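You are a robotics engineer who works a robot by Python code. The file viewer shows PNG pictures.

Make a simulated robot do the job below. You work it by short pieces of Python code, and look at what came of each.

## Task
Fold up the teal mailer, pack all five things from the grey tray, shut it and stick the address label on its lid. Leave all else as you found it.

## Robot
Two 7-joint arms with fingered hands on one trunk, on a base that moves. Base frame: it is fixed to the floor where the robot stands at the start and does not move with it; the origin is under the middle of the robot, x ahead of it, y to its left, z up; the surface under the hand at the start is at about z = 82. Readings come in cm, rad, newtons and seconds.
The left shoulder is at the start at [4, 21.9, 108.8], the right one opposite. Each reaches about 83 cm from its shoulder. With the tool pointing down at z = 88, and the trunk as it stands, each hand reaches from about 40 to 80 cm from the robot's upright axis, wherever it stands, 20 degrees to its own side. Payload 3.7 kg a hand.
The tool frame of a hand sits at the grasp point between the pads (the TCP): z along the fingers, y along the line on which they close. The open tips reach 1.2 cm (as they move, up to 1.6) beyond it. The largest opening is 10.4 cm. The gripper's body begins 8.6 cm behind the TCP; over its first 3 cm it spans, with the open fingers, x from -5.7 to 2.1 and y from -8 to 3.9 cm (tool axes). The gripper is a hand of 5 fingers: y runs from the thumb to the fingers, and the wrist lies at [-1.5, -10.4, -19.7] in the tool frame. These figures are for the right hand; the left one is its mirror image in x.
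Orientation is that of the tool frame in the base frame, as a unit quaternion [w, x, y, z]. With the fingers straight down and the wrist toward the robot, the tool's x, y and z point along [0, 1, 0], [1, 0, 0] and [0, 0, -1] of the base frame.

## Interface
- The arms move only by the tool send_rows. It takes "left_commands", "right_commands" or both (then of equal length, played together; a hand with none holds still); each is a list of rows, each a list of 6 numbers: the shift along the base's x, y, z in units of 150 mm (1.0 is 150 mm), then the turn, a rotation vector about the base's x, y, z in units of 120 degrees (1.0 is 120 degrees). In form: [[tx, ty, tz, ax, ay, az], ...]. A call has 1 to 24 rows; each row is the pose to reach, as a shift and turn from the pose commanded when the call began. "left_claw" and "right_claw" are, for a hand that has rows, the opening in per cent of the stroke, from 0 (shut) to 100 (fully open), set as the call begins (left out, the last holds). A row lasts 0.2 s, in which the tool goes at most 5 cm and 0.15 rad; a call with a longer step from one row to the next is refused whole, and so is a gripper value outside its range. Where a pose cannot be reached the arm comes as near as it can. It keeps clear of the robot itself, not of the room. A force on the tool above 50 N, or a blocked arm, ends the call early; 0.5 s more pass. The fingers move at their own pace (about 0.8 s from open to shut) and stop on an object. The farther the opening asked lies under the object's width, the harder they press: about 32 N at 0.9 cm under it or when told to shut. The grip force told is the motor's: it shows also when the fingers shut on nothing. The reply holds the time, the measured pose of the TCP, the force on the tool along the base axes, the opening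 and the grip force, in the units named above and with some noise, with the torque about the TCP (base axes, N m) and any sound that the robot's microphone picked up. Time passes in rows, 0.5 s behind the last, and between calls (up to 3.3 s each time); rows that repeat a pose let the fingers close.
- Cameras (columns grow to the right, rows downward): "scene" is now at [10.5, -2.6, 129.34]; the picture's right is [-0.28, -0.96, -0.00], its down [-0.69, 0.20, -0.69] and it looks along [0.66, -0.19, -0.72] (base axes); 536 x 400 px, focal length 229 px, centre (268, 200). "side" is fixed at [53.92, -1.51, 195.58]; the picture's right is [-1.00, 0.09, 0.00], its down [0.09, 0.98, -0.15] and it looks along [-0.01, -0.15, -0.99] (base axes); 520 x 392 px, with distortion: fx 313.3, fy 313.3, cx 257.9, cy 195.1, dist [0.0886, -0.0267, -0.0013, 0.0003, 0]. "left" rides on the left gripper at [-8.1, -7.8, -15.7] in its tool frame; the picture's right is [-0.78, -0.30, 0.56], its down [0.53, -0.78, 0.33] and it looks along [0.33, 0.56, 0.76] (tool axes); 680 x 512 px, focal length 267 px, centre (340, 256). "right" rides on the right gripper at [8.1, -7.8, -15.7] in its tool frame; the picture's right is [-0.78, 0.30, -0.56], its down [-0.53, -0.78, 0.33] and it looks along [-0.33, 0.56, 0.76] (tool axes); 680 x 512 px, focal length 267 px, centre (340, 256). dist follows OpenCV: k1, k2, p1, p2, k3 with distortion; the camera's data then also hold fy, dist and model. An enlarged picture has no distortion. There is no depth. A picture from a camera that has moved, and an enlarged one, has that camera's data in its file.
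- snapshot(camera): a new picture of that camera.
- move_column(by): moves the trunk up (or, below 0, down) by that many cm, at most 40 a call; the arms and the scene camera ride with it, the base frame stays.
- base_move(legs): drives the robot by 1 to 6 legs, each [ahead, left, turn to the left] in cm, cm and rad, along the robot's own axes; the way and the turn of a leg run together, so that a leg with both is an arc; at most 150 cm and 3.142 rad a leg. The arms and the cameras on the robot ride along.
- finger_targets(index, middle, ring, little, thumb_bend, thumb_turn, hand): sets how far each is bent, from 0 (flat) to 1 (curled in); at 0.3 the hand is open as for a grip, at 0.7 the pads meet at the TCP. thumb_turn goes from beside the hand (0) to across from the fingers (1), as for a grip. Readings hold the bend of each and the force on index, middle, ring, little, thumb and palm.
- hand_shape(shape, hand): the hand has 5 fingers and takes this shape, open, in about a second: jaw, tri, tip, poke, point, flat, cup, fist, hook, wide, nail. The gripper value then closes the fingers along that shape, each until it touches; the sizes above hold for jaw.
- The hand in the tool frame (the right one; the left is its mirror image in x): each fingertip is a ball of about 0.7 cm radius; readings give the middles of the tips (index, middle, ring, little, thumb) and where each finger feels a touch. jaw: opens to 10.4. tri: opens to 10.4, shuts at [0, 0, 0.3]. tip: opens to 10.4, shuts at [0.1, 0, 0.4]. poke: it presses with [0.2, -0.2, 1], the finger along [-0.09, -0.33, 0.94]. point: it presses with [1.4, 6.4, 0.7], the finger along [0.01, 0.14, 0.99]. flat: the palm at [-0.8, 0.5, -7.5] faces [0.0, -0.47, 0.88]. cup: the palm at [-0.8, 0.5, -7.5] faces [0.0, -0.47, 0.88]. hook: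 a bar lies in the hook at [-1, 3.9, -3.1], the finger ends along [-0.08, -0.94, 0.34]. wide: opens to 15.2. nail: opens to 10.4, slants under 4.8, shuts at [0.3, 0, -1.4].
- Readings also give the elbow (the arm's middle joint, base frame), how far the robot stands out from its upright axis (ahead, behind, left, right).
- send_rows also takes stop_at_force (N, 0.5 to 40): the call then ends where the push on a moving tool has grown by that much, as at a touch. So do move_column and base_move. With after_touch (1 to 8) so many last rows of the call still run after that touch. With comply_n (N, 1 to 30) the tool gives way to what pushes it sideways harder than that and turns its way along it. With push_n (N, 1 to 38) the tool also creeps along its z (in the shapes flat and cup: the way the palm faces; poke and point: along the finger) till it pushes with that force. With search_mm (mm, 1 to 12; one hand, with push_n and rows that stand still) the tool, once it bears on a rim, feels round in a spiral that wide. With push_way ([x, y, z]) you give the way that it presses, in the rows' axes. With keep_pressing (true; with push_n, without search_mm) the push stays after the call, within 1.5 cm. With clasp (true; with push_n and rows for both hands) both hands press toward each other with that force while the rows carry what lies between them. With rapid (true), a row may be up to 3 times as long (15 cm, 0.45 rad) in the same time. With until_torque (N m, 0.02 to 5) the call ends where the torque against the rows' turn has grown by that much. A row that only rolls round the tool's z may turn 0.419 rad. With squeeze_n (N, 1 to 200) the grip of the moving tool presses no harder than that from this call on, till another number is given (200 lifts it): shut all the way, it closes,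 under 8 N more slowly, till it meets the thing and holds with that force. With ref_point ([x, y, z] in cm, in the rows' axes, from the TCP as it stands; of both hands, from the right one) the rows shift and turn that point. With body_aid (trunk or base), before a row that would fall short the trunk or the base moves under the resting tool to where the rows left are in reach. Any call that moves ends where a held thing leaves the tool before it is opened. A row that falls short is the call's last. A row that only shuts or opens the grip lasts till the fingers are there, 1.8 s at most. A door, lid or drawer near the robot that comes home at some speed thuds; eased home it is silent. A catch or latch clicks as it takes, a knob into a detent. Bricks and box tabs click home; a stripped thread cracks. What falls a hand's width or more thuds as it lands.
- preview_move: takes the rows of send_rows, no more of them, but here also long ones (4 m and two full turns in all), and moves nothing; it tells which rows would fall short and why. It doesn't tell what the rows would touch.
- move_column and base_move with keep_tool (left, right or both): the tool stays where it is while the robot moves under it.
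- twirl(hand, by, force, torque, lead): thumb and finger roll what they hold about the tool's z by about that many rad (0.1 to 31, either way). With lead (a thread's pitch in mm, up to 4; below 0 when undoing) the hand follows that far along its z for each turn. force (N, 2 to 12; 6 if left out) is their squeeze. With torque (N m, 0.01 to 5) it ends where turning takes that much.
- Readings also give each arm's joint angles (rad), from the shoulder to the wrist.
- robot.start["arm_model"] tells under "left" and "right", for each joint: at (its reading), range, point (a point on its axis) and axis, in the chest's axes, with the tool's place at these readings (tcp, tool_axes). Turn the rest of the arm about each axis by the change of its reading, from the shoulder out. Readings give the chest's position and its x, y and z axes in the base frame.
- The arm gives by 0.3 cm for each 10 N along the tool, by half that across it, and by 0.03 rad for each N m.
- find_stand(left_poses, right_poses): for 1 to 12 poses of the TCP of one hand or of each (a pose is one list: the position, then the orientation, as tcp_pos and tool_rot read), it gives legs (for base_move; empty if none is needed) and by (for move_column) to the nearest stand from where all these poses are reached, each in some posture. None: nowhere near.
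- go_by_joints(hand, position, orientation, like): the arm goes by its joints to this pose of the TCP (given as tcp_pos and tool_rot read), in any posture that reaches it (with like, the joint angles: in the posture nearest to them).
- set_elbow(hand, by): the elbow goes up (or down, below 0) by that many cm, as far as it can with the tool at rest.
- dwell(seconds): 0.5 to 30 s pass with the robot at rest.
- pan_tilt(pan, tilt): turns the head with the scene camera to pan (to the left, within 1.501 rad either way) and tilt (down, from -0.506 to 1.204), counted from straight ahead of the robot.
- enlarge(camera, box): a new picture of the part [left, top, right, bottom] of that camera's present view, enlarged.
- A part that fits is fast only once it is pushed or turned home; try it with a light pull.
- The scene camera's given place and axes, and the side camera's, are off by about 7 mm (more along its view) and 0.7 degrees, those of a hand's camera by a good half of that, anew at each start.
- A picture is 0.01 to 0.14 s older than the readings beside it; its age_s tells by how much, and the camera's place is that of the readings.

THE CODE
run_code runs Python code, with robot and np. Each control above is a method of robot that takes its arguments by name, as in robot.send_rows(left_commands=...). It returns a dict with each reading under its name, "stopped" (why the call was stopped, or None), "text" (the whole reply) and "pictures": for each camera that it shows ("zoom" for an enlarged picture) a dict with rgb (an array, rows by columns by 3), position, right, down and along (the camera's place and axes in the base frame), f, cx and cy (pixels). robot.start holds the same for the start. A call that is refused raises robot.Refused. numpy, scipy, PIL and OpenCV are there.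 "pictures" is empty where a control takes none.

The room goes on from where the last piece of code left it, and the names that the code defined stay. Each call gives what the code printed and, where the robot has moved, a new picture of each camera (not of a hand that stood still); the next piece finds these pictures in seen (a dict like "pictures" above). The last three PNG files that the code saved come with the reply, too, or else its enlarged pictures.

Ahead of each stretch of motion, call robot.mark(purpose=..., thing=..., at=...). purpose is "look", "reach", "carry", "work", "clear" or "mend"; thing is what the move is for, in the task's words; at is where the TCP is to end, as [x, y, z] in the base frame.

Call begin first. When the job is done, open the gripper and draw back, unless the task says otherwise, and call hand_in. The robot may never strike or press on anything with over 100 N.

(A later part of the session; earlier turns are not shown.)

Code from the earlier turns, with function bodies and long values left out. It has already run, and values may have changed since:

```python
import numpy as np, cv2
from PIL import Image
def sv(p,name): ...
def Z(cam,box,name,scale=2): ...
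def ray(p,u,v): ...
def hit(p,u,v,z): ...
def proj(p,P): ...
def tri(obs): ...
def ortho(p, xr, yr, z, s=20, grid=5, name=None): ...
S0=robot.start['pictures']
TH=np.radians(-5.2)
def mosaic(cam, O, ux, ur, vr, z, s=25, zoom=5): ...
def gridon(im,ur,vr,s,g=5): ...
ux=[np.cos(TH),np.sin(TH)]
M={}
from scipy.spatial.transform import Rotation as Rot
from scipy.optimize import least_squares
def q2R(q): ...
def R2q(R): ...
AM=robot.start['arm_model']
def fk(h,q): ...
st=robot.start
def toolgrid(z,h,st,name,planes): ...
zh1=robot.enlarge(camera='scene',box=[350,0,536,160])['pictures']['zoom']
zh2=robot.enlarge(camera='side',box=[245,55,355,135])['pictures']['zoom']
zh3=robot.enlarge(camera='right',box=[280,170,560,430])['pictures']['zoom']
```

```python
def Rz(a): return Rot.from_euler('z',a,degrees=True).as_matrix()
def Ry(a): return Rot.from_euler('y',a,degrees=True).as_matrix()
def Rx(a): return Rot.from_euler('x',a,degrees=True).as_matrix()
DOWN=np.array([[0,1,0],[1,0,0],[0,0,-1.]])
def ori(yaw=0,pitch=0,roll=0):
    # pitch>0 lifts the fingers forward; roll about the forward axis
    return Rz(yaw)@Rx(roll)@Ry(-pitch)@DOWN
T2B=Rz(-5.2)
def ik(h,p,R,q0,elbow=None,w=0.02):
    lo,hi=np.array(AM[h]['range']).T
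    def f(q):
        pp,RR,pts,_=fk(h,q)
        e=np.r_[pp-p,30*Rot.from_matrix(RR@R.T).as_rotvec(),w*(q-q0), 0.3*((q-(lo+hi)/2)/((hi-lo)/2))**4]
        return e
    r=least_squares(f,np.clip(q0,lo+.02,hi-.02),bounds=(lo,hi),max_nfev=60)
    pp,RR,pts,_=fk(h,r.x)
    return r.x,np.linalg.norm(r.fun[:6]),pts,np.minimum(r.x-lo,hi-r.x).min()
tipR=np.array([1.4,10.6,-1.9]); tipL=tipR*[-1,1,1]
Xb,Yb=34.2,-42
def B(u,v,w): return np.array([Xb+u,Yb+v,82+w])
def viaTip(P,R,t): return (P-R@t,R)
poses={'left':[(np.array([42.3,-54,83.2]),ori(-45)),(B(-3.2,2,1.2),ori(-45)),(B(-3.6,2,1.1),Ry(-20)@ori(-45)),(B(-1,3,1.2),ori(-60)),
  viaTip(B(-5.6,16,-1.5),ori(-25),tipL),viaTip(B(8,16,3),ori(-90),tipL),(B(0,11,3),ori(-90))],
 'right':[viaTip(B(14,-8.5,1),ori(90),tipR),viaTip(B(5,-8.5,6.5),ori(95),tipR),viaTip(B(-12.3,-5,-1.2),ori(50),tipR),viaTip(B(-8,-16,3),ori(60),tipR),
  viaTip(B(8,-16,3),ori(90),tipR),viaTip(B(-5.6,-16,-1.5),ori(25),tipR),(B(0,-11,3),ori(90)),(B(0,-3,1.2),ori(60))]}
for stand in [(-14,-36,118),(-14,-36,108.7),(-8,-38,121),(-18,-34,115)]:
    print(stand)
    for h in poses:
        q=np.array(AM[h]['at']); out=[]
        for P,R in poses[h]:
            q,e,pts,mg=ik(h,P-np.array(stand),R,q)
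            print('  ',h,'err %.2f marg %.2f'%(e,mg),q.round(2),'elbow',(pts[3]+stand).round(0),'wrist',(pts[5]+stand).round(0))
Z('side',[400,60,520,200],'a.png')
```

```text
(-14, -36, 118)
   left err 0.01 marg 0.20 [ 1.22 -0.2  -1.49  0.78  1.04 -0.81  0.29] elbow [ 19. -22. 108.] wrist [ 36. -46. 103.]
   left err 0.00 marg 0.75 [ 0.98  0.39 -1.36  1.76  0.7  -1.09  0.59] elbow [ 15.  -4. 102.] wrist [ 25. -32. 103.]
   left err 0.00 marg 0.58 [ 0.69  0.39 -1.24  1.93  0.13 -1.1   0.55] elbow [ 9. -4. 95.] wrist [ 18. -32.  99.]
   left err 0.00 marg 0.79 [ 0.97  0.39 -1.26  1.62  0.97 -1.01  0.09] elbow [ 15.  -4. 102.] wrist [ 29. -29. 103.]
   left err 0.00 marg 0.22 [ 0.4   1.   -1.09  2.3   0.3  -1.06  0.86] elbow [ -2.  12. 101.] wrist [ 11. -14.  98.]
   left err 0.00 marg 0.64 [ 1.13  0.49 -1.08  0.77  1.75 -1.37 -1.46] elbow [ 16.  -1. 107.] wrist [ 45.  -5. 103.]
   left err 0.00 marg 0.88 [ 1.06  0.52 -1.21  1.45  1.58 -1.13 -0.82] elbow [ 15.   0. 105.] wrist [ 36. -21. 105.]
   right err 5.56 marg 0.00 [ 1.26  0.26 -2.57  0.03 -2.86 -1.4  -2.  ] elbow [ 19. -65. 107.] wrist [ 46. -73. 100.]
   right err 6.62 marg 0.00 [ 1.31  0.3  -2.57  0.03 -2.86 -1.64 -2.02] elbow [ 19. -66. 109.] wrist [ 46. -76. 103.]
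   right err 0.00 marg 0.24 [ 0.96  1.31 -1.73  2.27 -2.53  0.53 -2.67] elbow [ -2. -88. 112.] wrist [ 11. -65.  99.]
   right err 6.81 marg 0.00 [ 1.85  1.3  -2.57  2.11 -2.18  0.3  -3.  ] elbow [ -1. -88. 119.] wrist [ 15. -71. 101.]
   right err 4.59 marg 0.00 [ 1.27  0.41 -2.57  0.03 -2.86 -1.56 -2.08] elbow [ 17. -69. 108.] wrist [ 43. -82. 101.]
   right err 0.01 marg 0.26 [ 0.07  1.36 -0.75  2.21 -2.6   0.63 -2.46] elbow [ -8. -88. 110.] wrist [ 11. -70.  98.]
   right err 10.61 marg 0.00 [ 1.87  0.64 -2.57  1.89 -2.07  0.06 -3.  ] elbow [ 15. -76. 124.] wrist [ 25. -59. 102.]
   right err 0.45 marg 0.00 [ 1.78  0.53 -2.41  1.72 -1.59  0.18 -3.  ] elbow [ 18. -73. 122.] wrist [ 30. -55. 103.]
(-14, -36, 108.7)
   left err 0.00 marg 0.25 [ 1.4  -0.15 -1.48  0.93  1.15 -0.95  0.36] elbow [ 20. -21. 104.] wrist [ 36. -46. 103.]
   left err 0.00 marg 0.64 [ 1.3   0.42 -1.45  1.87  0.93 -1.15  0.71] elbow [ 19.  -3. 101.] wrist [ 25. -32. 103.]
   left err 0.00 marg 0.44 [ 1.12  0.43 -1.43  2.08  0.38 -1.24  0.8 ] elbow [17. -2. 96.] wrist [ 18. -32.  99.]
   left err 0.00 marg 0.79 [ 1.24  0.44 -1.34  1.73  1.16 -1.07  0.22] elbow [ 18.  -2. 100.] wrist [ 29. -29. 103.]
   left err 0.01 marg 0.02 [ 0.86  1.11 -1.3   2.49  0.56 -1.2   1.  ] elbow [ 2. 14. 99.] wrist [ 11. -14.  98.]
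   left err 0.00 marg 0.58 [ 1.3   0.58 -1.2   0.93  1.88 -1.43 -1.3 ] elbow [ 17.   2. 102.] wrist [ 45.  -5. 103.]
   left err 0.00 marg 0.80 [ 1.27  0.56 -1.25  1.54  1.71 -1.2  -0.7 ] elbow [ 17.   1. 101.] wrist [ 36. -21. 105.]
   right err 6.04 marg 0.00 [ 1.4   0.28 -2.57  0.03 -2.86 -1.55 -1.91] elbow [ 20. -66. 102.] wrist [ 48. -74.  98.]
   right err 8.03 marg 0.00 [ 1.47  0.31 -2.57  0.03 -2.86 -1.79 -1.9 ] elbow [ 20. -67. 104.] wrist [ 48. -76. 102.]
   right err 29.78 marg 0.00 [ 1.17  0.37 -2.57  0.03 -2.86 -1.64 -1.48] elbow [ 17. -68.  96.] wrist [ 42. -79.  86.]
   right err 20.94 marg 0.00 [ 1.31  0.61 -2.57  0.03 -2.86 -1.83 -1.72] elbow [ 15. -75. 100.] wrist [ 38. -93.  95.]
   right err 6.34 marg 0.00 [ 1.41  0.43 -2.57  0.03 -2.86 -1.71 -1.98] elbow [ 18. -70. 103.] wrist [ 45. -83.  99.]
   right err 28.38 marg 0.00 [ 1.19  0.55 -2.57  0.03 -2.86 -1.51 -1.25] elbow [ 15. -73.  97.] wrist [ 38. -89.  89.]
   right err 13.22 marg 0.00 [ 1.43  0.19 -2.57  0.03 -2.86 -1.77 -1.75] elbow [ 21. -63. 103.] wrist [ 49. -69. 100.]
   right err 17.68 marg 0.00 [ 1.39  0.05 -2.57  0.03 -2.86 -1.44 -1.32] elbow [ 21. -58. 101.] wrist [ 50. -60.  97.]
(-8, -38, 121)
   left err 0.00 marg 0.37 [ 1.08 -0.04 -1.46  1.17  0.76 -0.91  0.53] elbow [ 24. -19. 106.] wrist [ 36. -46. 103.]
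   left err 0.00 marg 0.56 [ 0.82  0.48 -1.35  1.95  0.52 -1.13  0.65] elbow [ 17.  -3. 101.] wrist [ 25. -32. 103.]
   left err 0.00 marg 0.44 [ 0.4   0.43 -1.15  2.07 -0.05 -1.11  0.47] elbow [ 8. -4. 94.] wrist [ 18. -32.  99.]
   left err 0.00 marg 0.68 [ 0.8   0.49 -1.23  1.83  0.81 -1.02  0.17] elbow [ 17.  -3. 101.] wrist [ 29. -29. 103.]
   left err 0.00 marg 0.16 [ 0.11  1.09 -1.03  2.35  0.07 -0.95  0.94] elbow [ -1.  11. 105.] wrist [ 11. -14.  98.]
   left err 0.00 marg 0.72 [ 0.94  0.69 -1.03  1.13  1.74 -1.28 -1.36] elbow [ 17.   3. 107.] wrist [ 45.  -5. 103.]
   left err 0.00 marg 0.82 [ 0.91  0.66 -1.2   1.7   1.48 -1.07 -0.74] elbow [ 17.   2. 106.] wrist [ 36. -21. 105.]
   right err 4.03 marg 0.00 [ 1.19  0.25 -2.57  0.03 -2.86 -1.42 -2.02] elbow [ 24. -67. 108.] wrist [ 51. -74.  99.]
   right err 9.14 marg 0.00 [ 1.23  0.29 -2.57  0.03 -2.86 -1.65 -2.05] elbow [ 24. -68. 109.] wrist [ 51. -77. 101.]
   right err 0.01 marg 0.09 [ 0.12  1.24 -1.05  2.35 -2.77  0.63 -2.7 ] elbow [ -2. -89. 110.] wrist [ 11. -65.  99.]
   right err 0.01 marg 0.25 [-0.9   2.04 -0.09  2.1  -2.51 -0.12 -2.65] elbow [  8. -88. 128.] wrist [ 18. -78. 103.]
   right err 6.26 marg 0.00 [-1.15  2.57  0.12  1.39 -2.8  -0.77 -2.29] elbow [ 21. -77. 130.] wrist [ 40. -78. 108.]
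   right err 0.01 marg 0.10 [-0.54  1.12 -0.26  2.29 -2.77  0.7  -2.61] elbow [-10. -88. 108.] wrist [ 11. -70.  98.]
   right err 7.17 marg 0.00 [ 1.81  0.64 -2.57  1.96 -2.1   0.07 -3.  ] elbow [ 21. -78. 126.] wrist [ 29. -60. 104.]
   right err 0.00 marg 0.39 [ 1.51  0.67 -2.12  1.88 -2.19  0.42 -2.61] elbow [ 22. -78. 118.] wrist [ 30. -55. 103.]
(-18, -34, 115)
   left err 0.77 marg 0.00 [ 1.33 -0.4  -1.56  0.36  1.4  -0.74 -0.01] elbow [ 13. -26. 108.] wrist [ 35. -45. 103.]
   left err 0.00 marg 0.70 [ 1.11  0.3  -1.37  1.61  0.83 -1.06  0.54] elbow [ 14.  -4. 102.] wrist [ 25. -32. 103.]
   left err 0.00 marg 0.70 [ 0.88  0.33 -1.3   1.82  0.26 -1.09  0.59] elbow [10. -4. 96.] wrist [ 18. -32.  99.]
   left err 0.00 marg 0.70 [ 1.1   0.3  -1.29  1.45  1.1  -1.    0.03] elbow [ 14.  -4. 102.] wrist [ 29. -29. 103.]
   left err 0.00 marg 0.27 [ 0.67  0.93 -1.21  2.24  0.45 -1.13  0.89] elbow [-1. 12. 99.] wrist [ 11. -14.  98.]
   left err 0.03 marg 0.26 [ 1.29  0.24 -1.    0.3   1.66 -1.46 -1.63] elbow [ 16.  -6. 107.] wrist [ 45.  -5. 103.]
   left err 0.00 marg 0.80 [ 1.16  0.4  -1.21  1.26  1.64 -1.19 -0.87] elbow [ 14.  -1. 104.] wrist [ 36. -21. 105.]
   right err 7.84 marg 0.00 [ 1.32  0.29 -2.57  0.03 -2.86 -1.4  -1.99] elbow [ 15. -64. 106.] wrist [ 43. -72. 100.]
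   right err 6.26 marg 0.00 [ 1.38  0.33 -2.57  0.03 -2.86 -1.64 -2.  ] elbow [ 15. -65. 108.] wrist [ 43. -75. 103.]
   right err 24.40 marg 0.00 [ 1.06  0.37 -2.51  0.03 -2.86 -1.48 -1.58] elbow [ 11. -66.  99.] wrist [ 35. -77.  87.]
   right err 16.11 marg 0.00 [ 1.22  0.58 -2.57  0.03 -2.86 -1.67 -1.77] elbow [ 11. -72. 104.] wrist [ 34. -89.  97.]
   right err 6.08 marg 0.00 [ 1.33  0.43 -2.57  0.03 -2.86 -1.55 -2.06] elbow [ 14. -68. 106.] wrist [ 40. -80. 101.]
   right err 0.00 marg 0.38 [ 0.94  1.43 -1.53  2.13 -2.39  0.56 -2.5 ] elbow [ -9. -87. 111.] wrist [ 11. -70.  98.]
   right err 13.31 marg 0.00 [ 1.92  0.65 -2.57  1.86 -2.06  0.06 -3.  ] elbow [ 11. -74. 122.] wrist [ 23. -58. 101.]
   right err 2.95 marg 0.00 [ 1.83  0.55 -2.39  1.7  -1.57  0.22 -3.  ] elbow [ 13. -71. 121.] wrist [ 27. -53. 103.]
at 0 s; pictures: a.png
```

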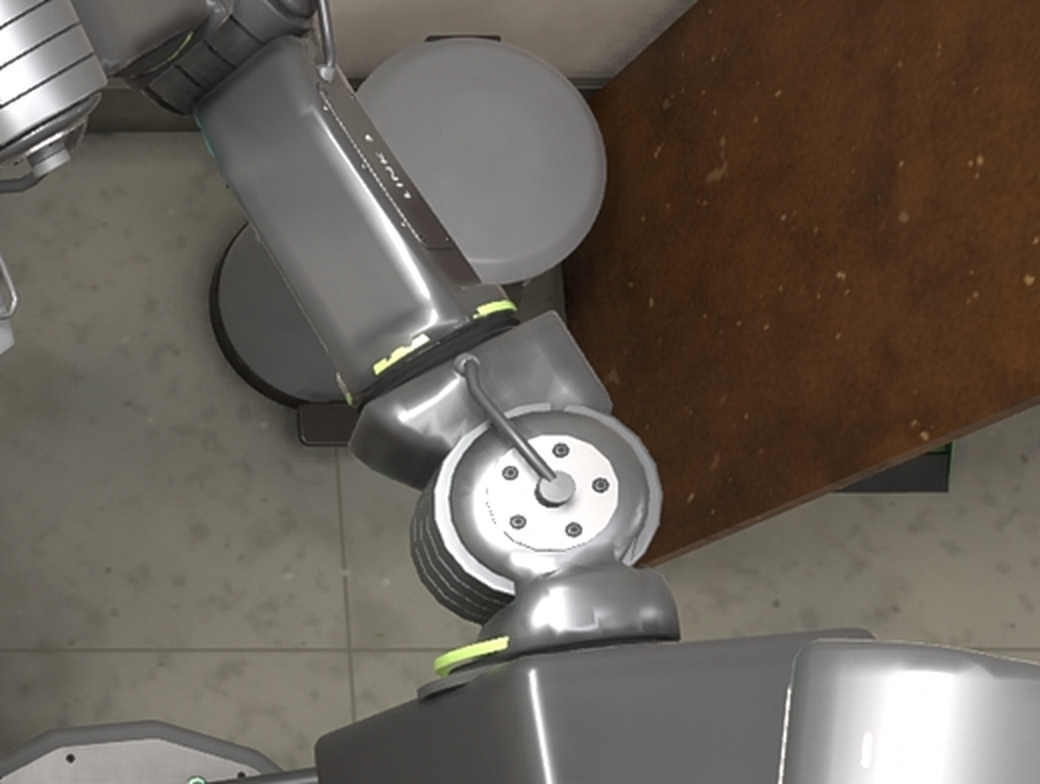

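```python
Xb,Yb=34.2,-41
for uv in [(435,112),(440,77),(392,139),(372,115)]:
    print(uv,(T2B.T@hit(S0['side'],*uv,0)).round(1))
poses={'right':[(np.array([42.3,-56.3,83.2]),ori(45)),(B(-3.2,0,1.2),ori(45)),(B(-3.6,0,1.1),Ry(-20)@ori(45)),(B(-1,-3,1.2),ori(60)),
  viaTip(B(-8,-16,3),ori(60),tipR),viaTip(B(8,-16,3),ori(90),tipR),viaTip(B(-5.6,-16,-1.5),ori(25),tipR),viaTip(B(-5.6,-16,-1.5),ori(40),tipR),(B(0,-11,3),ori(90))],
 'left':[viaTip(B(14,8.5,1),ori(-90),tipL),viaTip(B(5,8.5,6.5),ori(-95),tipL),viaTip(B(-12.3,5,-1.2),ori(-50),tipL),viaTip(B(-8,16,3),ori(-60),tipL),
  viaTip(B(8,16,3),ori(-90),tipL),viaTip(B(-5.6,16,-1.5),ori(-30),tipL),(B(0,11,3),ori(-90)),(B(0,3,1.2),ori(-60))]}
for stand in [(-12,-33,118),(-10,-35,120)]:
    print(stand)
    for h in poses:
        q=np.array([1.1,0.4,-1.2,1.6,1.0,-1.2,0.3]); out=[]
        for P,R in poses[h]:
            q,e,pts,mg=ik(h,P-np.array(stand),R,q)
            print('  ',h,'err %.2f marg %.2f'%(e,mg),q.round(2),'elbow',(pts[3]+stand).round(0),'wrist',(pts[5]+stand).round(0))
# board corners, tray
print('board top right',T2B.T@tri([(S0['side'],181,143),(S0['scene'],305,71),(S0['right'],384,63)])[0])
print('board bottom right',T2B.T@tri([(S0['side'],239,164),(S0['scene'],309,181),(S0['right'],252,230)])[0])
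Z('scene',[140,185,300,295],'a.png')
Z('side',[245,192,325,292],'b.png')
```

```text
(435, 112) [-59.3 -79.3   0. ]
(440, 77) [ -63.9 -102.7   -0. ]
(392, 139) [-31.8 -61.9   0. ]
(372, 115) [-20.  -78.1   0. ]
(-12, -33, 118)
   right err 0.00 marg 1.03 [ 0.86  0.84 -0.99  1.48  1.33 -0.93 -0.35] elbow [ 10. -77. 104.] wrist [ 36. -65. 103.]
   right err 0.00 marg 0.52 [ 0.82  0.75 -1.18  1.99  0.8  -1.03  0.39] elbow [ 10. -75. 102.] wrist [ 25. -49. 103.]
   right err 0.00 marg 0.36 [ 0.5   0.76 -1.04  2.15  0.25 -0.94  0.43] elbow [  4. -75.  97.] wrist [ 18. -49.  99.]
   right err 0.00 marg 0.68 [ 0.84  0.79 -1.11  1.83  1.17 -0.96 -0.16] elbow [ 10. -76. 103.] wrist [ 29. -54. 103.]
   right err 0.00 marg 0.56 [ 0.11  1.53 -0.61  1.95  1.91 -0.66 -0.98] elbow [ -6. -86. 116.] wrist [ 18. -77. 103.]
   right err 0.00 marg 0.46 [ 1.17  0.61 -1.1   0.49  1.85 -1.53 -1.8 ] elbow [ 17. -72. 109.] wrist [ 45. -78. 103.]
   right err 0.00 marg 0.29 [ 0.21  1.49 -1.    2.22  0.41 -0.5   0.86] elbow [ -6. -86. 114.] wrist [ 11. -69.  98.]
   right err 0.00 marg 0.46 [ 0.25  1.49 -0.94  2.06  1.2  -0.37 -0.09] elbow [ -6. -86. 115.] wrist [ 14. -73.  98.]
   right err 0.00 marg 0.80 [ 0.96  0.85 -1.09  1.54  1.74 -1.21 -1.08] elbow [ 11. -77. 106.] wrist [ 36. -62. 105.]
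   left err 0.51 marg 0.12 [ 1.25  0.06 -1.06  0.16  1.71 -1.32 -1.66] elbow [ 22. -11. 109.] wrist [ 50. -11. 101.]
   left err 0.00 marg 0.72 [ 1.15  0.5  -1.19  1.15  1.76 -1.28 -1.17] elbow [ 18.   3. 107.] wrist [ 44. -12. 106.]
   left err 0.00 marg 0.19 [ 0.4   0.77 -1.17  2.33  0.38 -1.12  0.48] elbow [ 2. 10. 96.] wrist [ 11. -18.  99.]
   left err 0.00 marg 0.30 [ 0.54  1.16 -0.98  2.21  1.12 -0.84 -0.12] elbow [  0.  17. 106.] wrist [ 18.  -5. 103.]
   left err 0.00 marg 0.70 [ 1.09  0.55 -1.1   0.97  1.75 -1.31 -1.34] elbow [ 17.   4. 106.] wrist [ 45.  -4. 103.]
   left err 0.00 marg 0.19 [ 0.29  0.96 -0.99  2.32  0.32 -1.06  0.72] elbow [ -2.  14. 100.] wrist [ 12. -12.  98.]
   left err 0.00 marg 0.88 [ 1.03  0.51 -1.2   1.54  1.51 -1.12 -0.73] elbow [ 17.   3. 104.] wrist [ 36. -20. 105.]
   left err 0.00 marg 0.75 [ 0.98  0.35 -1.29  1.63  0.93 -1.01  0.15] elbow [ 17.  -2. 102.] wrist [ 30. -28. 103.]
(-10, -35, 120)
   right err 0.00 marg 0.95 [ 0.81  0.85 -1.01  1.56  1.25 -0.88 -0.26] elbow [ 11. -79. 106.] wrist [ 36. -65. 103.]
   right err 0.00 marg 0.50 [ 0.75  0.7  -1.2   2.01  0.68 -1.05  0.45] elbow [ 12. -76. 102.] wrist [ 25. -49. 103.]
   right err 0.00 marg 0.36 [ 0.41  0.69 -1.04  2.15  0.13 -0.96  0.43] elbow [  5. -76.  97.] wrist [ 18. -49.  99.]
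   right err 0.00 marg 0.65 [ 0.77  0.75 -1.11  1.87  1.05 -0.95 -0.09] elbow [ 11. -77. 103.] wrist [ 29. -54. 103.]
   right err 0.00 marg 0.49 [ 0.22  1.53 -0.82  2.02  1.82 -0.55 -0.91] elbow [ -4. -88. 118.] wrist [ 18. -77. 103.]
   right err 0.00 marg 0.57 [ 1.06  0.7  -1.08  0.76  1.85 -1.44 -1.68] elbow [ 16. -76. 109.] wrist [ 45. -78. 103.]
   right err 0.00 marg 0.26 [ 0.09  1.43 -0.96  2.25  0.22 -0.55  0.97] elbow [ -5. -88. 114.] wrist [ 11. -69.  98.]
   right err 0.00 marg 0.42 [ 0.2   1.46 -0.98  2.1   0.89 -0.35  0.16] elbow [ -4. -88. 115.] wrist [ 14. -73.  98.]
   right err 0.00 marg 0.85 [ 0.88  0.84 -1.08  1.62  1.67 -1.15 -1.02] elbow [ 12. -79. 107.] wrist [ 36. -62. 105.]
   left err 0.01 marg 0.40 [ 1.13  0.2  -1.    0.43  1.63 -1.31 -1.56] elbow [ 23.  -8. 108.] wrist [ 51. -11. 101.]
   left err 0.00 marg 0.75 [ 1.08  0.58 -1.17  1.24  1.74 -1.26 -1.18] elbow [ 19.   3. 108.] wrist [ 44. -12. 106.]
   left err 0.00 marg 0.18 [ 0.2   0.82 -1.05  2.34  0.33 -1.05  0.39] elbow [-1.  9. 98.] wrist [ 11. -18.  99.]
   left err 0.00 marg 0.29 [ 0.36  1.22 -0.89  2.22  1.12 -0.76 -0.19] elbow [ -1.  16. 109.] wrist [ 18.  -5. 103.]
   left err 0.00 marg 0.72 [ 1.01  0.62 -1.07  1.05  1.74 -1.29 -1.36] elbow [ 17.   4. 107.] wrist [ 45.  -4. 103.]
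   left err 0.00 marg 0.20 [ 0.09  1.   -0.87  2.32  0.27 -0.97  0.68] elbow [ -3.  13. 102.] wrist [ 12. -12.  98.]
   left err 0.00 marg 0.90 [ 0.95  0.58 -1.18  1.61  1.48 -1.1  -0.74] elbow [ 17.   3. 105.] wrist [ 36. -20. 105.]
   left err 0.00 marg 0.80 [ 0.89  0.42 -1.25  1.71  0.87 -1.01  0.14] elbow [ 17.  -2. 102.] wrist [ 30. -28. 103.]
board top right [ 75.67770925 -24.65439867 108.78808367]
board bottom right [ 60.95540408 -24.76775634  82.29104736]
at 0 s; pictures: a.png, b.png
```

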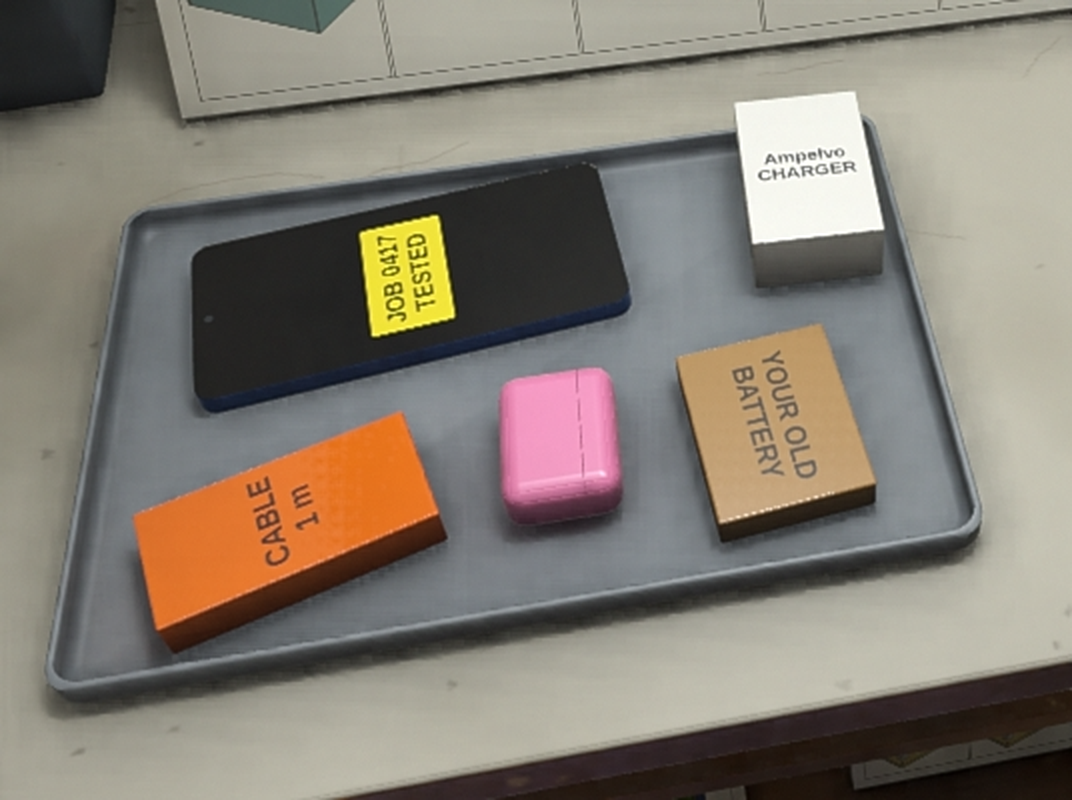

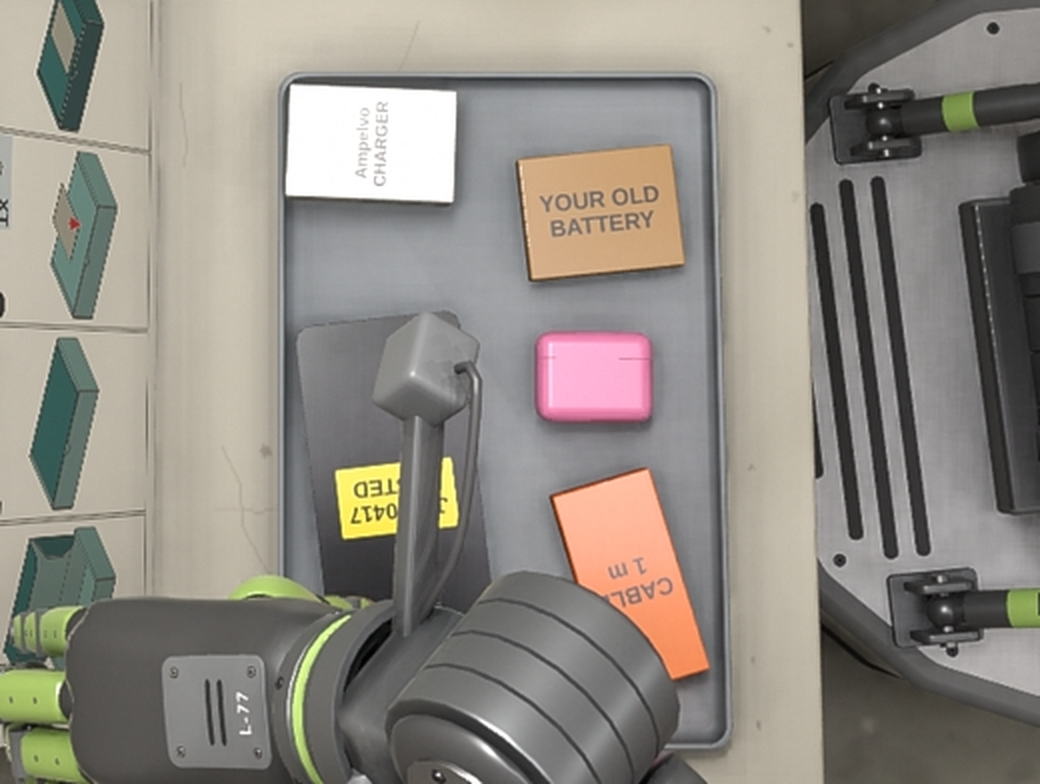

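```python
from scipy.spatial.transform import Slerp
L=robot.start; LOG=[]
CMD={h:(np.array(L[h+'_tcp_pos']),q2R(L[h+'_tool_rot'])) for h in ('left','right')}
def meas(h,r=None):
    r=r or L; return np.array(r[h+'_tcp_pos']),q2R(r[h+'_tool_rot'])
def measT(h,r=None):
    p,R=meas(h,r); return T2B.T@p,T2B.T@R
def cmdT(h): return T2B.T@CMD[h][0],T2B.T@CMD[h][1]
def tipsT(h,r=None):
    r=r or L; p,R=measT(h,r); return p+np.array(r[h+'_fingertips'])@R.T
def show(r=None,hands=('left','right')):
    r=r or L
    print('t',r['time_s'],'stopped:',r['stopped'],'| chest',(T2B.T@np.array(r['chest position'])).round(1))
    for h in hands:
        p,R=measT(h,r)
        print(' ',h,'T',p.round(2),'dcmd',(p-cmdT(h)[0]).round(2),'drot %.3f'%Rot.from_matrix(R@cmdT(h)[1].T).magnitude(),'F',(T2B.T@np.array(r[h+'_ft_force'])).round(1),'w',r[h+'_width'],'ff',r[h+'_finger forces'],'elb',(T2B.T@np.array(r[h+'_elbow'])).round(0),'q',np.round(r[h+'_joint angles'],2))
    known=('time_s','left_','right_','trunk','robot x','stands','chest','head pan')
    for ln in r['text'].split('\n'):
        if not ln.startswith(known) or 'touch' in ln: print('  >',ln)
def upd(r,sync=()):
    global L; L=r; LOG.append({k:v for k,v in r.items() if k!='pictures'})
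    for h in sync: CMD[h]=meas(h,r)
    return r
def mark(purpose,thing,atT): robot.mark(purpose=purpose,thing=thing,at=[round(float(a),1) for a in T2B@np.array(atT,float)])
def dense(start,wps,smooth=0):
    P=[start[0]];Rs=[start[1]]
    for p,R in wps:
        p0,R0=P[-1],Rs[-1]; rv=Rot.from_matrix(R@R0.T).as_rotvec()
        n=max(1,int(np.ceil(max(np.linalg.norm(p-p0)/0.25,np.linalg.norm(rv)/0.008))))
        for i in range(1,n+1):
            P.append(p0+(p-p0)*i/n); Rs.append(Rot.from_rotvec(rv*i/n).as_matrix()@R0)
    P=np.array(P)
    if smooth:
        k=int(smooth/0.25); Q=P.copy()
        for i in range(len(P)):
            m=min(k,i,len(P)-1-i); Q[i]=P[i-m:i+m+1].mean(0)
        P=Q
    return P,Rot.from_matrix(np.array(Rs))
def plan(paths,v=3.5,w=0.12,smooth=0,n=None,ease=True):
    D={};need=1
    for h,wps in paths.items():
        P,Rs=dense(cmdT(h),wps,smooth)
        ds=np.maximum(np.linalg.norm(np.diff(P,axis=0),axis=1)/v,(Rs[1:]*Rs[:-1].inv()).magnitude()/w)+1e-9
        s=np.r_[0,np.cumsum(ds)]; D[h]=(P,Rs,s); need=max(need,s[-1])
    if n is None: n=int(np.ceil(need+(1.0 if ease and need>2.5 else 0)))
    wt=np.ones(n)
    if ease and n>3: wt[0]=0.55; wt[-1]=0.45
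    f=np.cumsum(wt)/wt.sum(); out={}
    for h,(P,Rs,s) in D.items():
        t=np.minimum(f*s[-1],s[-1]); Rr=Slerp(s,Rs)(t).as_matrix()
        out[h]=[(np.array([np.interp(a,s,P[:,k]) for k in range(3)]),Rr[i]) for i,a in enumerate(t)]
    return out
def torows(h,seq):
    p0,R0=CMD[h]
    return [[float(a) for a in np.r_[(T2B@p-p0)/15,Rot.from_matrix(T2B@R@R0.T).as_rotvec()/np.radians(120)]] for p,R in seq]
def send(seqs,hold=0,quiet=False,**kw):
    seqs={h:list(s)+[s[-1]]*hold for h,s in seqs.items()}
    N=len(next(iter(seqs.values()))); k=int(np.ceil(N/24)); m=int(np.ceil(N/k))
    for a in range(0,N,m):
        args={h+'_commands':torows(h,s[a:a+m]) for h,s in seqs.items()}
        r=upd(robot.send_rows(**args,**kw))
        for h,s in seqs.items():
            p,R=s[a:a+m][-1]; CMD[h]=(T2B@p,T2B@R)
            if r['stopped'] or 'push_n' in kw or 'comply_n' in kw or np.linalg.norm(meas(h)[0]-CMD[h][0])>0.8: CMD[h]=meas(h)
        if r['stopped']: break
    if not quiet: show()
    return r
def go(left=None,right=None,v=3.5,w=0.12,smooth=0,n=None,ease=True,**kw):
    paths={h:p for h,p in (('left',left),('right',right)) if p is not None}
    return send(plan(paths,v,w,smooth,n,ease),**kw)
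def prev(left=None,right=None,n=24):
    paths={h:p for h,p in (('left',left),('right',right)) if p is not None}
    s=plan(paths,n=n,ease=False)
    r=robot.preview_move(**{h+'_commands':torows(h,q) for h,q in s.items()}); print(r['text'][:1500])
# joint path check, chest raised by 9
ch=np.array([0.27,-0.21,117.7])
Pt=np.array([53.5,-25.5,102.0]); Rt=ori(45)
q1,e,pts,mg=ik('right',Pt-ch,Rt,np.array([0.9,0.6,-1.1,1.5,1.2,-1.0,-0.2])); print(q1.round(2),e,pts[3]+ch)
q0=np.array(L['right_joint angles'])
for t in np.linspace(0,1,9):
    p,R,pts,_=fk('right',q0+(q1-q0)*t); print(round(t,2),(p+ch).round(0),'wrist',(pts[5]+ch).round(0),'elb',(pts[3]+ch).round(0))
```

```text
[ 1.38  1.01 -1.18  1.62  1.62 -1.17 -0.22] 0.00023459847008399647 [ 22.20736848 -47.92813626 115.20204885]
0.0 [ 43. -37. 116.] wrist [ 32. -38. 136.] elb [ 15. -52. 116.]
0.12 [ 43. -24. 119.] wrist [ 35. -38. 135.] elb [ 16. -51. 116.]
0.25 [ 42. -16. 128.] wrist [ 37. -38. 133.] elb [ 17. -51. 116.]
0.38 [ 45. -16. 138.] wrist [ 39. -37. 131.] elb [ 18. -50. 116.]
0.5 [ 52. -22. 143.] wrist [ 41. -36. 130.] elb [ 19. -50. 116.]
0.62 [ 61. -29. 138.] wrist [ 43. -36. 128.] elb [ 20. -49. 115.]
0.75 [ 66. -32. 125.] wrist [ 44. -35. 126.] elb [ 21. -49. 115.]
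0.88 [ 63. -30. 111.] wrist [ 46. -35. 124.] elb [ 21. -48. 115.]
1.0 [ 53. -25. 102.] wrist [ 47. -34. 122.] elb [ 22. -48. 115.]
at 0 s; pictures: none, as the robot has not moved
```

```python
mark('reach','teal mailer',[42.3,-56.3,83.2])
upd(robot.move_column(by=9),sync=('left','right')); show()
try:
    r=robot.go_by_joints(hand='right',position=[53.5,-25.5,102.0],orientation=R2q(ori(45)),like=[1.2,0.7,-1.2,1.6,1.5,-1.2,-0.1])
    upd(r,sync=('left','right')); show()
except robot.Refused as e: print('refused',e)
```

```text
t 1.7 stopped: None | chest [ 4.000e-01 -1.000e-01  1.175e+02]
  left T [ 57.87  11.79 112.8 ] dcmd [0. 0. 0.] drot 0.000 F [ 0.3 -0.3 -0.3] w 10.36 ff [0.0, 0.0, 0.1, 0.0, 0.0, 0.0] elb [ 31.  34. 121.] q [ 1.66  0.36 -1.19  1.44  1.03 -1.65  0.96]
  right T [ 46.3  -32.91 116.07] dcmd [0. 0. 0.] drot 0.000 F [-0.   0.5  0.2] w 10.36 ff [0.1, 0.1, 0.1, 0.1, 0.1, 0.0] elb [ 20. -50. 116.] q [ 1.28  1.23 -0.53  1.95 -1.78  1.79 -2.6 ]
t 8.2 stopped: None | chest [ 4.000e-01 -1.000e-01  1.181e+02]
  left T [ 57.79  11.71 113.01] dcmd [0. 0. 0.] drot 0.000 F [ 0.  -0.3 -0.8] w 10.36 ff [0.0, 0.0, 0.0, 0.0, 0.0, 0.0] elb [ 31.  34. 121.] q [ 1.65  0.36 -1.19  1.45  1.02 -1.65  0.97]
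  right T [ 55.48 -20.52 101.99] dcmd [0. 0. 0.] drot 0.000 F [-0.4 -0.3  0.1] w 10.39 ff [0.0, 0.1, 0.1, 0.0, 0.1, 0.0] elb [ 26. -45. 113.] q [ 1.25  0.99 -1.    1.64  1.54 -1.25 -0.2 ]
at 8 s; pictures: scene, right, left, side
```

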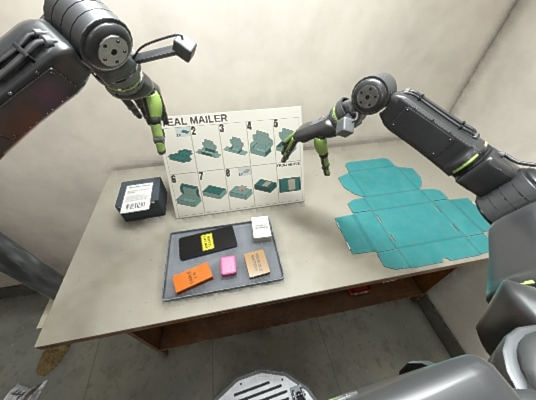

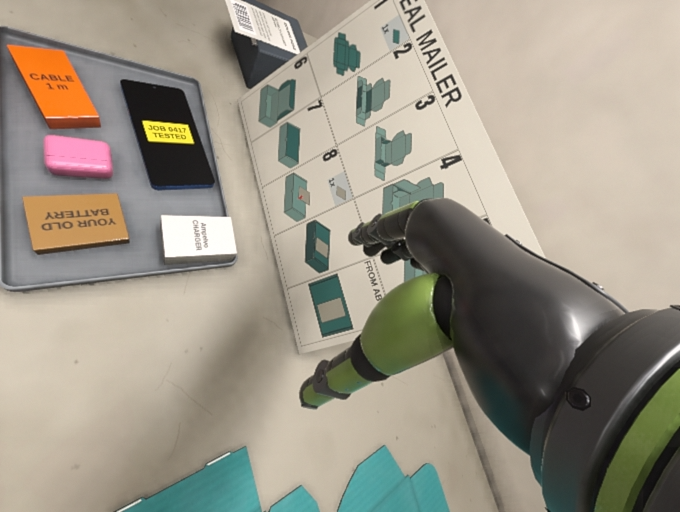

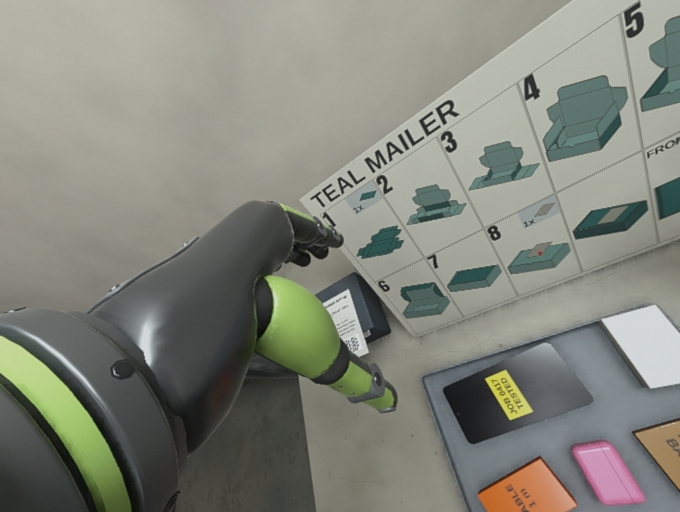

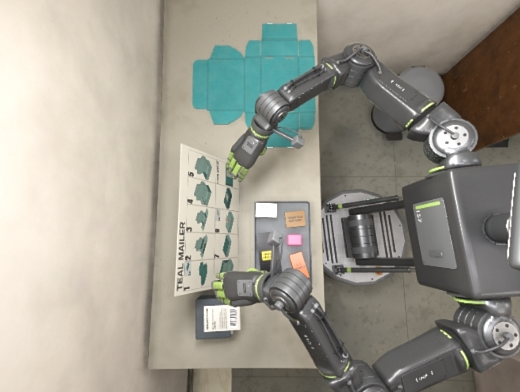

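```python
S1=dict(seen)
K={}
K['tray_r']=robot.enlarge(camera='right',box=[0,25,260,290])['pictures']['zoom']
K['tray_l']=robot.enlarge(camera='left',box=[410,300,680,512])['pictures']['zoom']
K['tray_s']=robot.enlarge(camera='scene',box=[155,205,295,310])['pictures']['zoom']
K['lab_s']=robot.enlarge(camera='scene',box=[100,165,190,232])['pictures']['zoom']
K['lab_side']=robot.enlarge(camera='side',box=[175,280,265,348])['pictures']['zoom']
K['lab_r']=robot.enlarge(camera='right',box=[210,0,330,90])['pictures']['zoom']
x,y,hd=L['robot x, y, heading']
tgt=(T2B@np.array([-11,-31,0]))[:2]; dth=TH-hd
d=Rz(np.degrees(-hd-dth/2))[:2,:2]@(tgt-[x,y]); print(d,dth)
upd(robot.base_move(legs=[[float(d[0]),float(d[1]),float(dth)]]),sync=('left','right')); show(); print(L['robot x, y, heading'],L['stands out'])
```

```text
[-12.56511426 -30.22492711] -0.09675712110370514
t 10.3 stopped: None | chest [-10.9 -29.8 118. ]
  left T [ 47.49 -23.45 112.98] dcmd [0. 0. 0.] drot 0.000 F [-0.9 -0.5  0.9] w 10.36 ff [0.0, 0.1, 0.0, 0.0, 0.0, 0.0] elb [ 23.   2. 121.] q [ 1.65  0.36 -1.19  1.45  1.03 -1.64  0.96]
  right T [ 42.14 -55.47 102.01] dcmd [0. 0. 0.] drot 0.000 F [-0.7 -0.4 -0.2] w 10.39 ff [0.0, 0.0, 0.1, 0.1, 0.0, 0.0] elb [ 11. -77. 113.] q [ 1.26  0.98 -1.    1.64  1.53 -1.25 -0.2 ]
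[-13.97, -28.42, -0.097] [66.2, 33.2, 38.4, 55.4]
at 10 s; pictures: scene, right, left, side, 066_zoom.png, 067_zoom.png, 068_zoom.png
```

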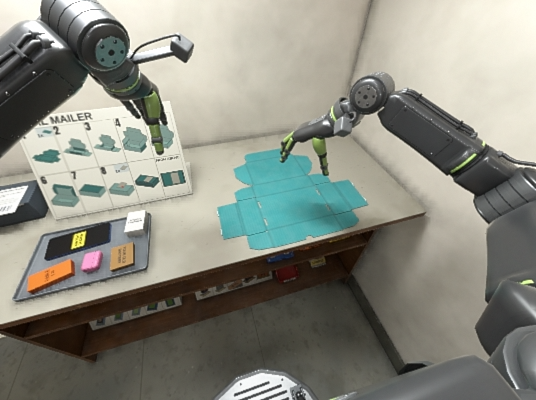

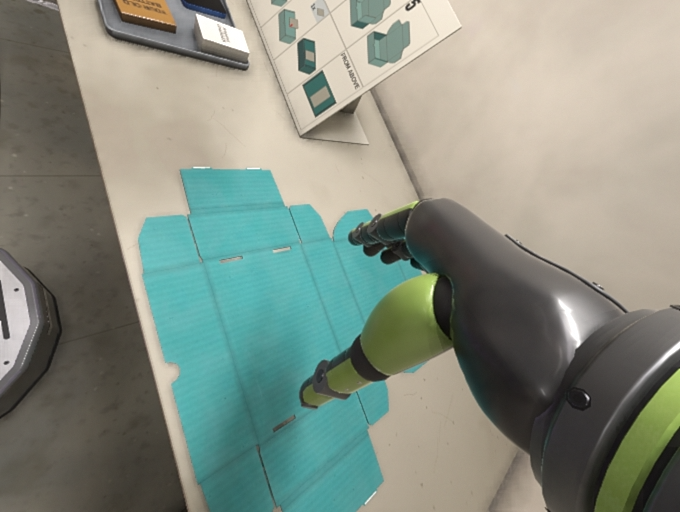

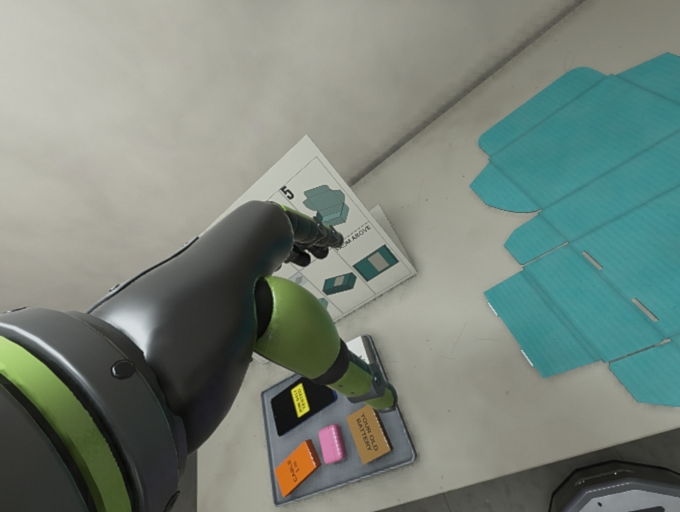

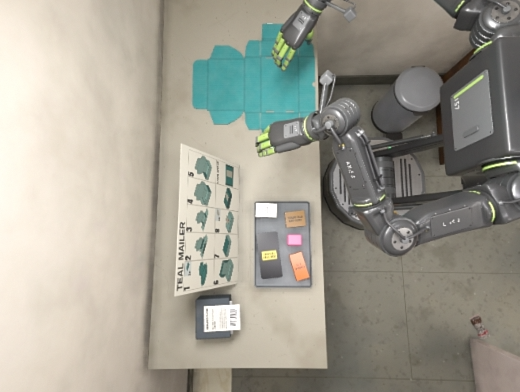

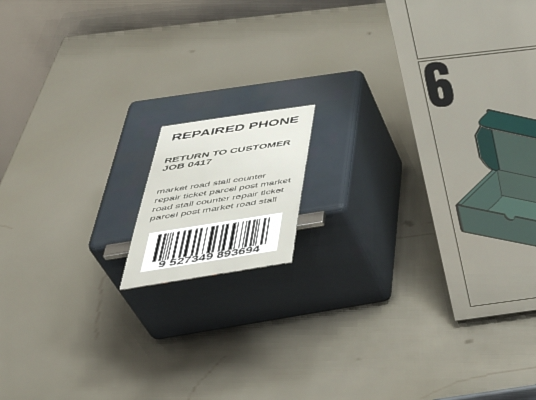

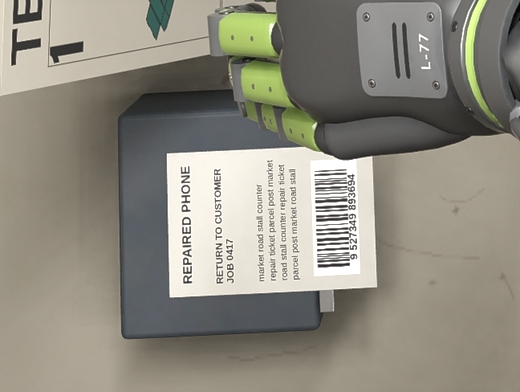

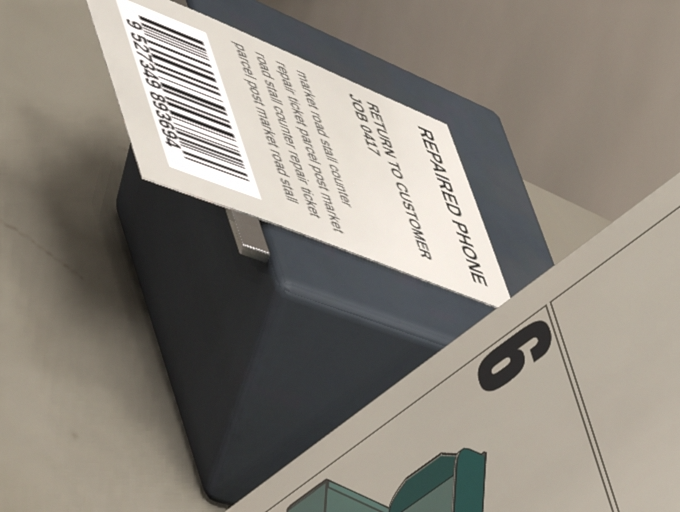

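```python
S2=dict(seen)
def mosT(cam,Xr,Yr,z,s=22,name=None,zoom=4,g=5):
    im=mosaic(cam,(0,0),ux,Xr,Yr,z,s,zoom); im=gridon(im,Xr,Yr,s,g)
    if name: Image.fromarray(im).save(name)
    return im
for cam,n in (('right','a'),('left','b'),('scene','c')):
    mosT(cam,(26,66),(-84,-26),82.2,20,n+'.png',zoom=3)
```

```text
at 10 s; pictures: a.png, b.png, c.png
```

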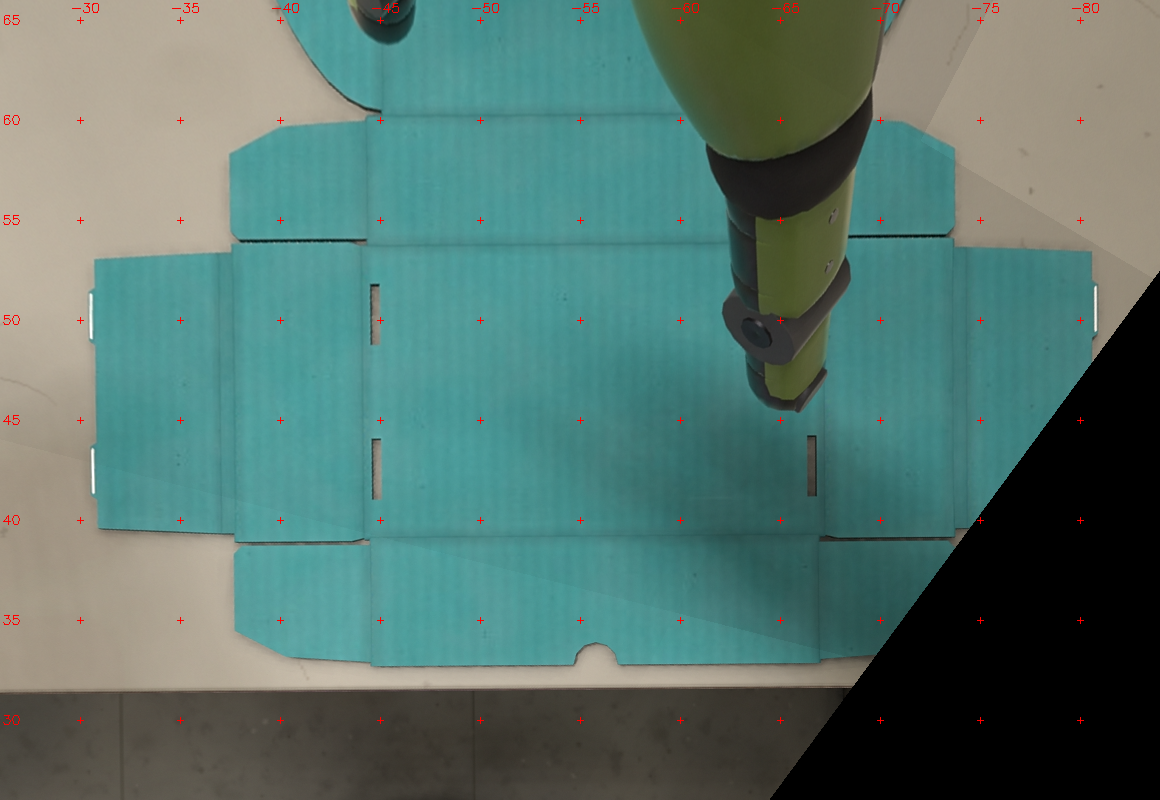

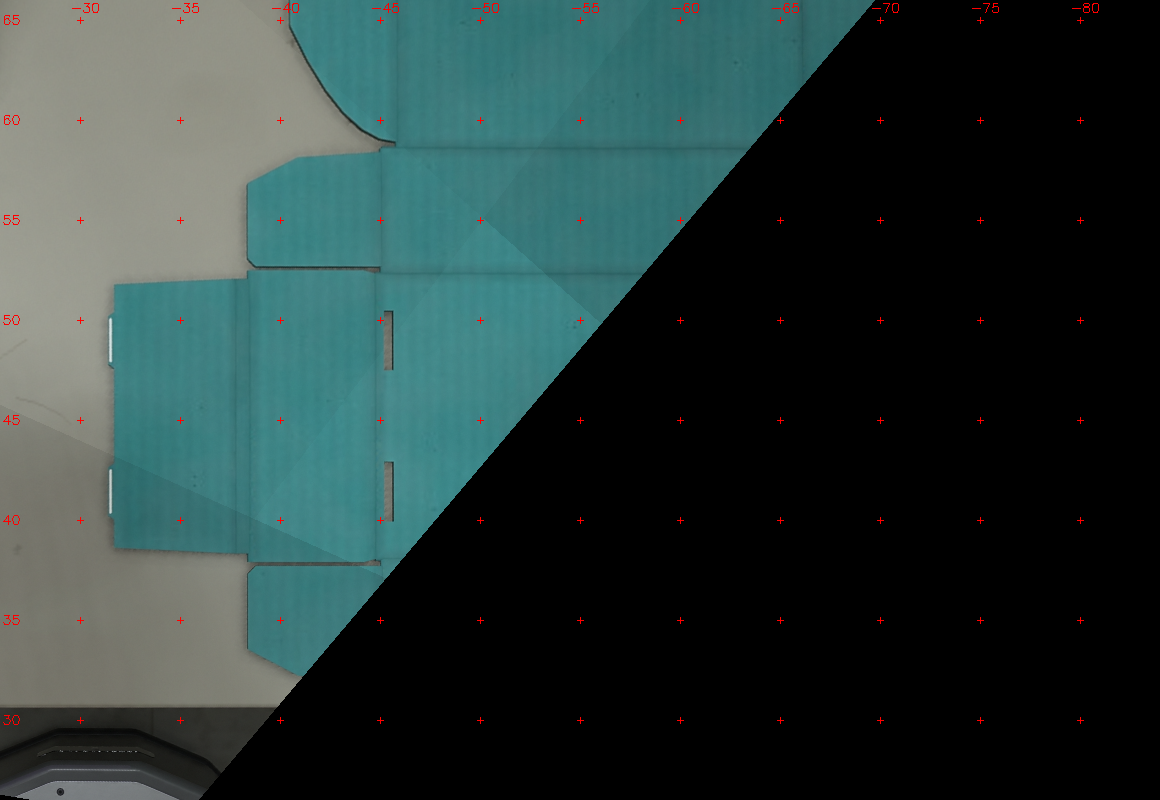

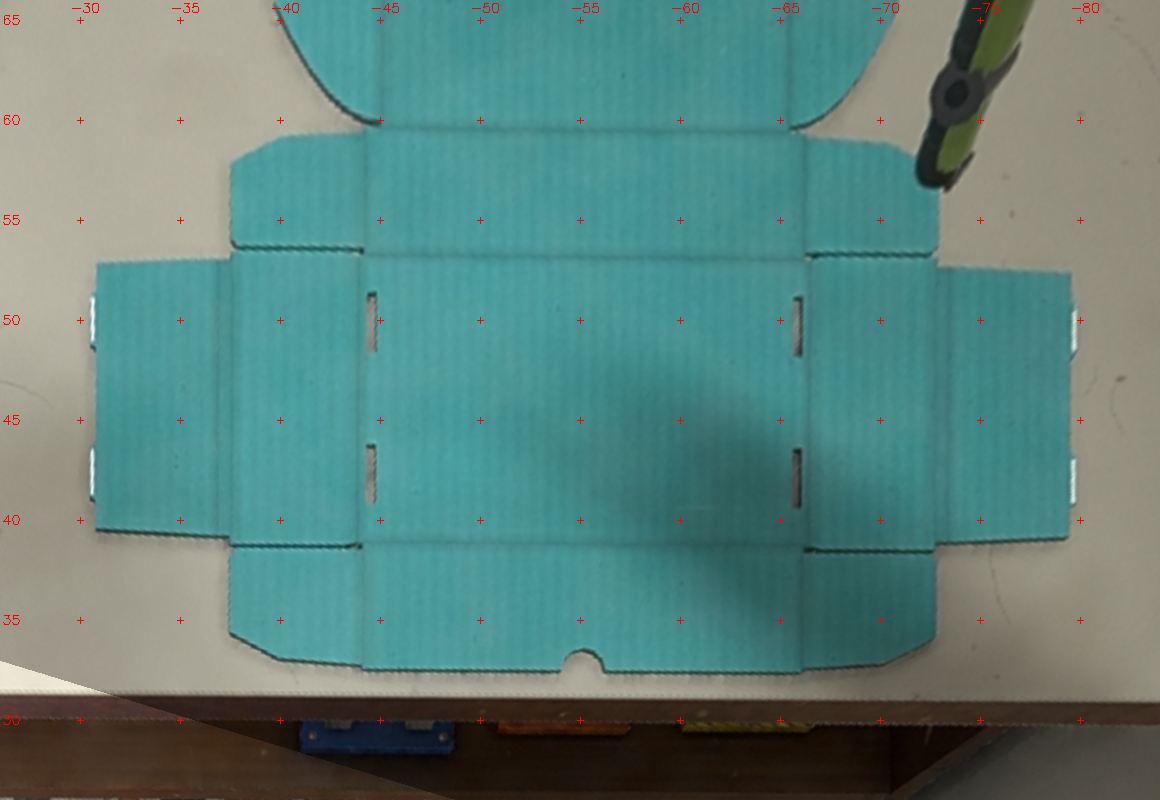

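```python
mark('reach','teal mailer',[42.7,-55.6,83.4])
upd(robot.finger_targets(hand='left',index=0,middle=1,ring=1,little=1,thumb_bend=0.8,thumb_turn=0.6))
print(L['left_bend'],L['left_fingertips'],L['left_finger forces'])
tipL=np.array(L['left_fingertips'][0])
go(left=[viaTip(np.array([48,-19,96.]),ori(-80),tipL)],right=[(np.array([42.7,-55.6,85.2]),ori(45))],right_claw=55)
print(L['right_fingertips'],tipsT('right').round(2))
```

```text
[0.09, 0.88, 0.85, 0.81, 0.82, 0.68] [[-1.12, 8.53, -1.31], [1.0, -1.75, -3.3], [2.33, -2.18, -3.0], [3.42, -1.71, -2.62], [-4.2, 1.03, -1.26]] [0.0, 0.0, 0.1, 0.0, 0.0, 0.1]
t 15.8 stopped: None | chest [-10.7 -29.3 118.2]
  left T [ 47.55 -10.19  94.81] dcmd [-0.07  0.21  0.12] drot 0.004 F [-0.   0.5 -0.7] w 7.51 ff [0.0, 0.0, 0.0, 0.1, 0.1, 0.0] elb [ 19.   9. 111.] q [ 1.25  0.61 -1.03  1.06  1.72 -1.4  -1.04]
  right T [ 42.72 -55.4   85.29] dcmd [0.02 0.2  0.09] drot 0.005 F [ 0.1 -0.2 -0.4] w 5.7 ff [0.1, 0.0, 0.1, 0.1, 0.0, 0.1] elb [  9. -76. 107.] q [ 0.95  0.94 -1.08  1.52  1.44 -0.91 -0.37]
  > left joints allow a turn about the tool's z of: [0.524, -3.665]
  > right joints allow a turn about the tool's z of: [3.665, -1.571]
[[0.62, 3.63, 0.41], [-1.09, 3.6, 0.37], [-2.68, 3.62, 0.02], [-4.26, 3.9, -1.21], [-0.01, -3.72, 0.34]] [[ 44.85 -52.4   84.88]
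 [ 46.04 -53.63  84.91]
 [ 47.17 -54.75  85.25]
 [ 48.49 -55.67  86.48]
 [ 40.08 -58.02  84.96]]
at 16 s; pictures: scene, right, left, side
```

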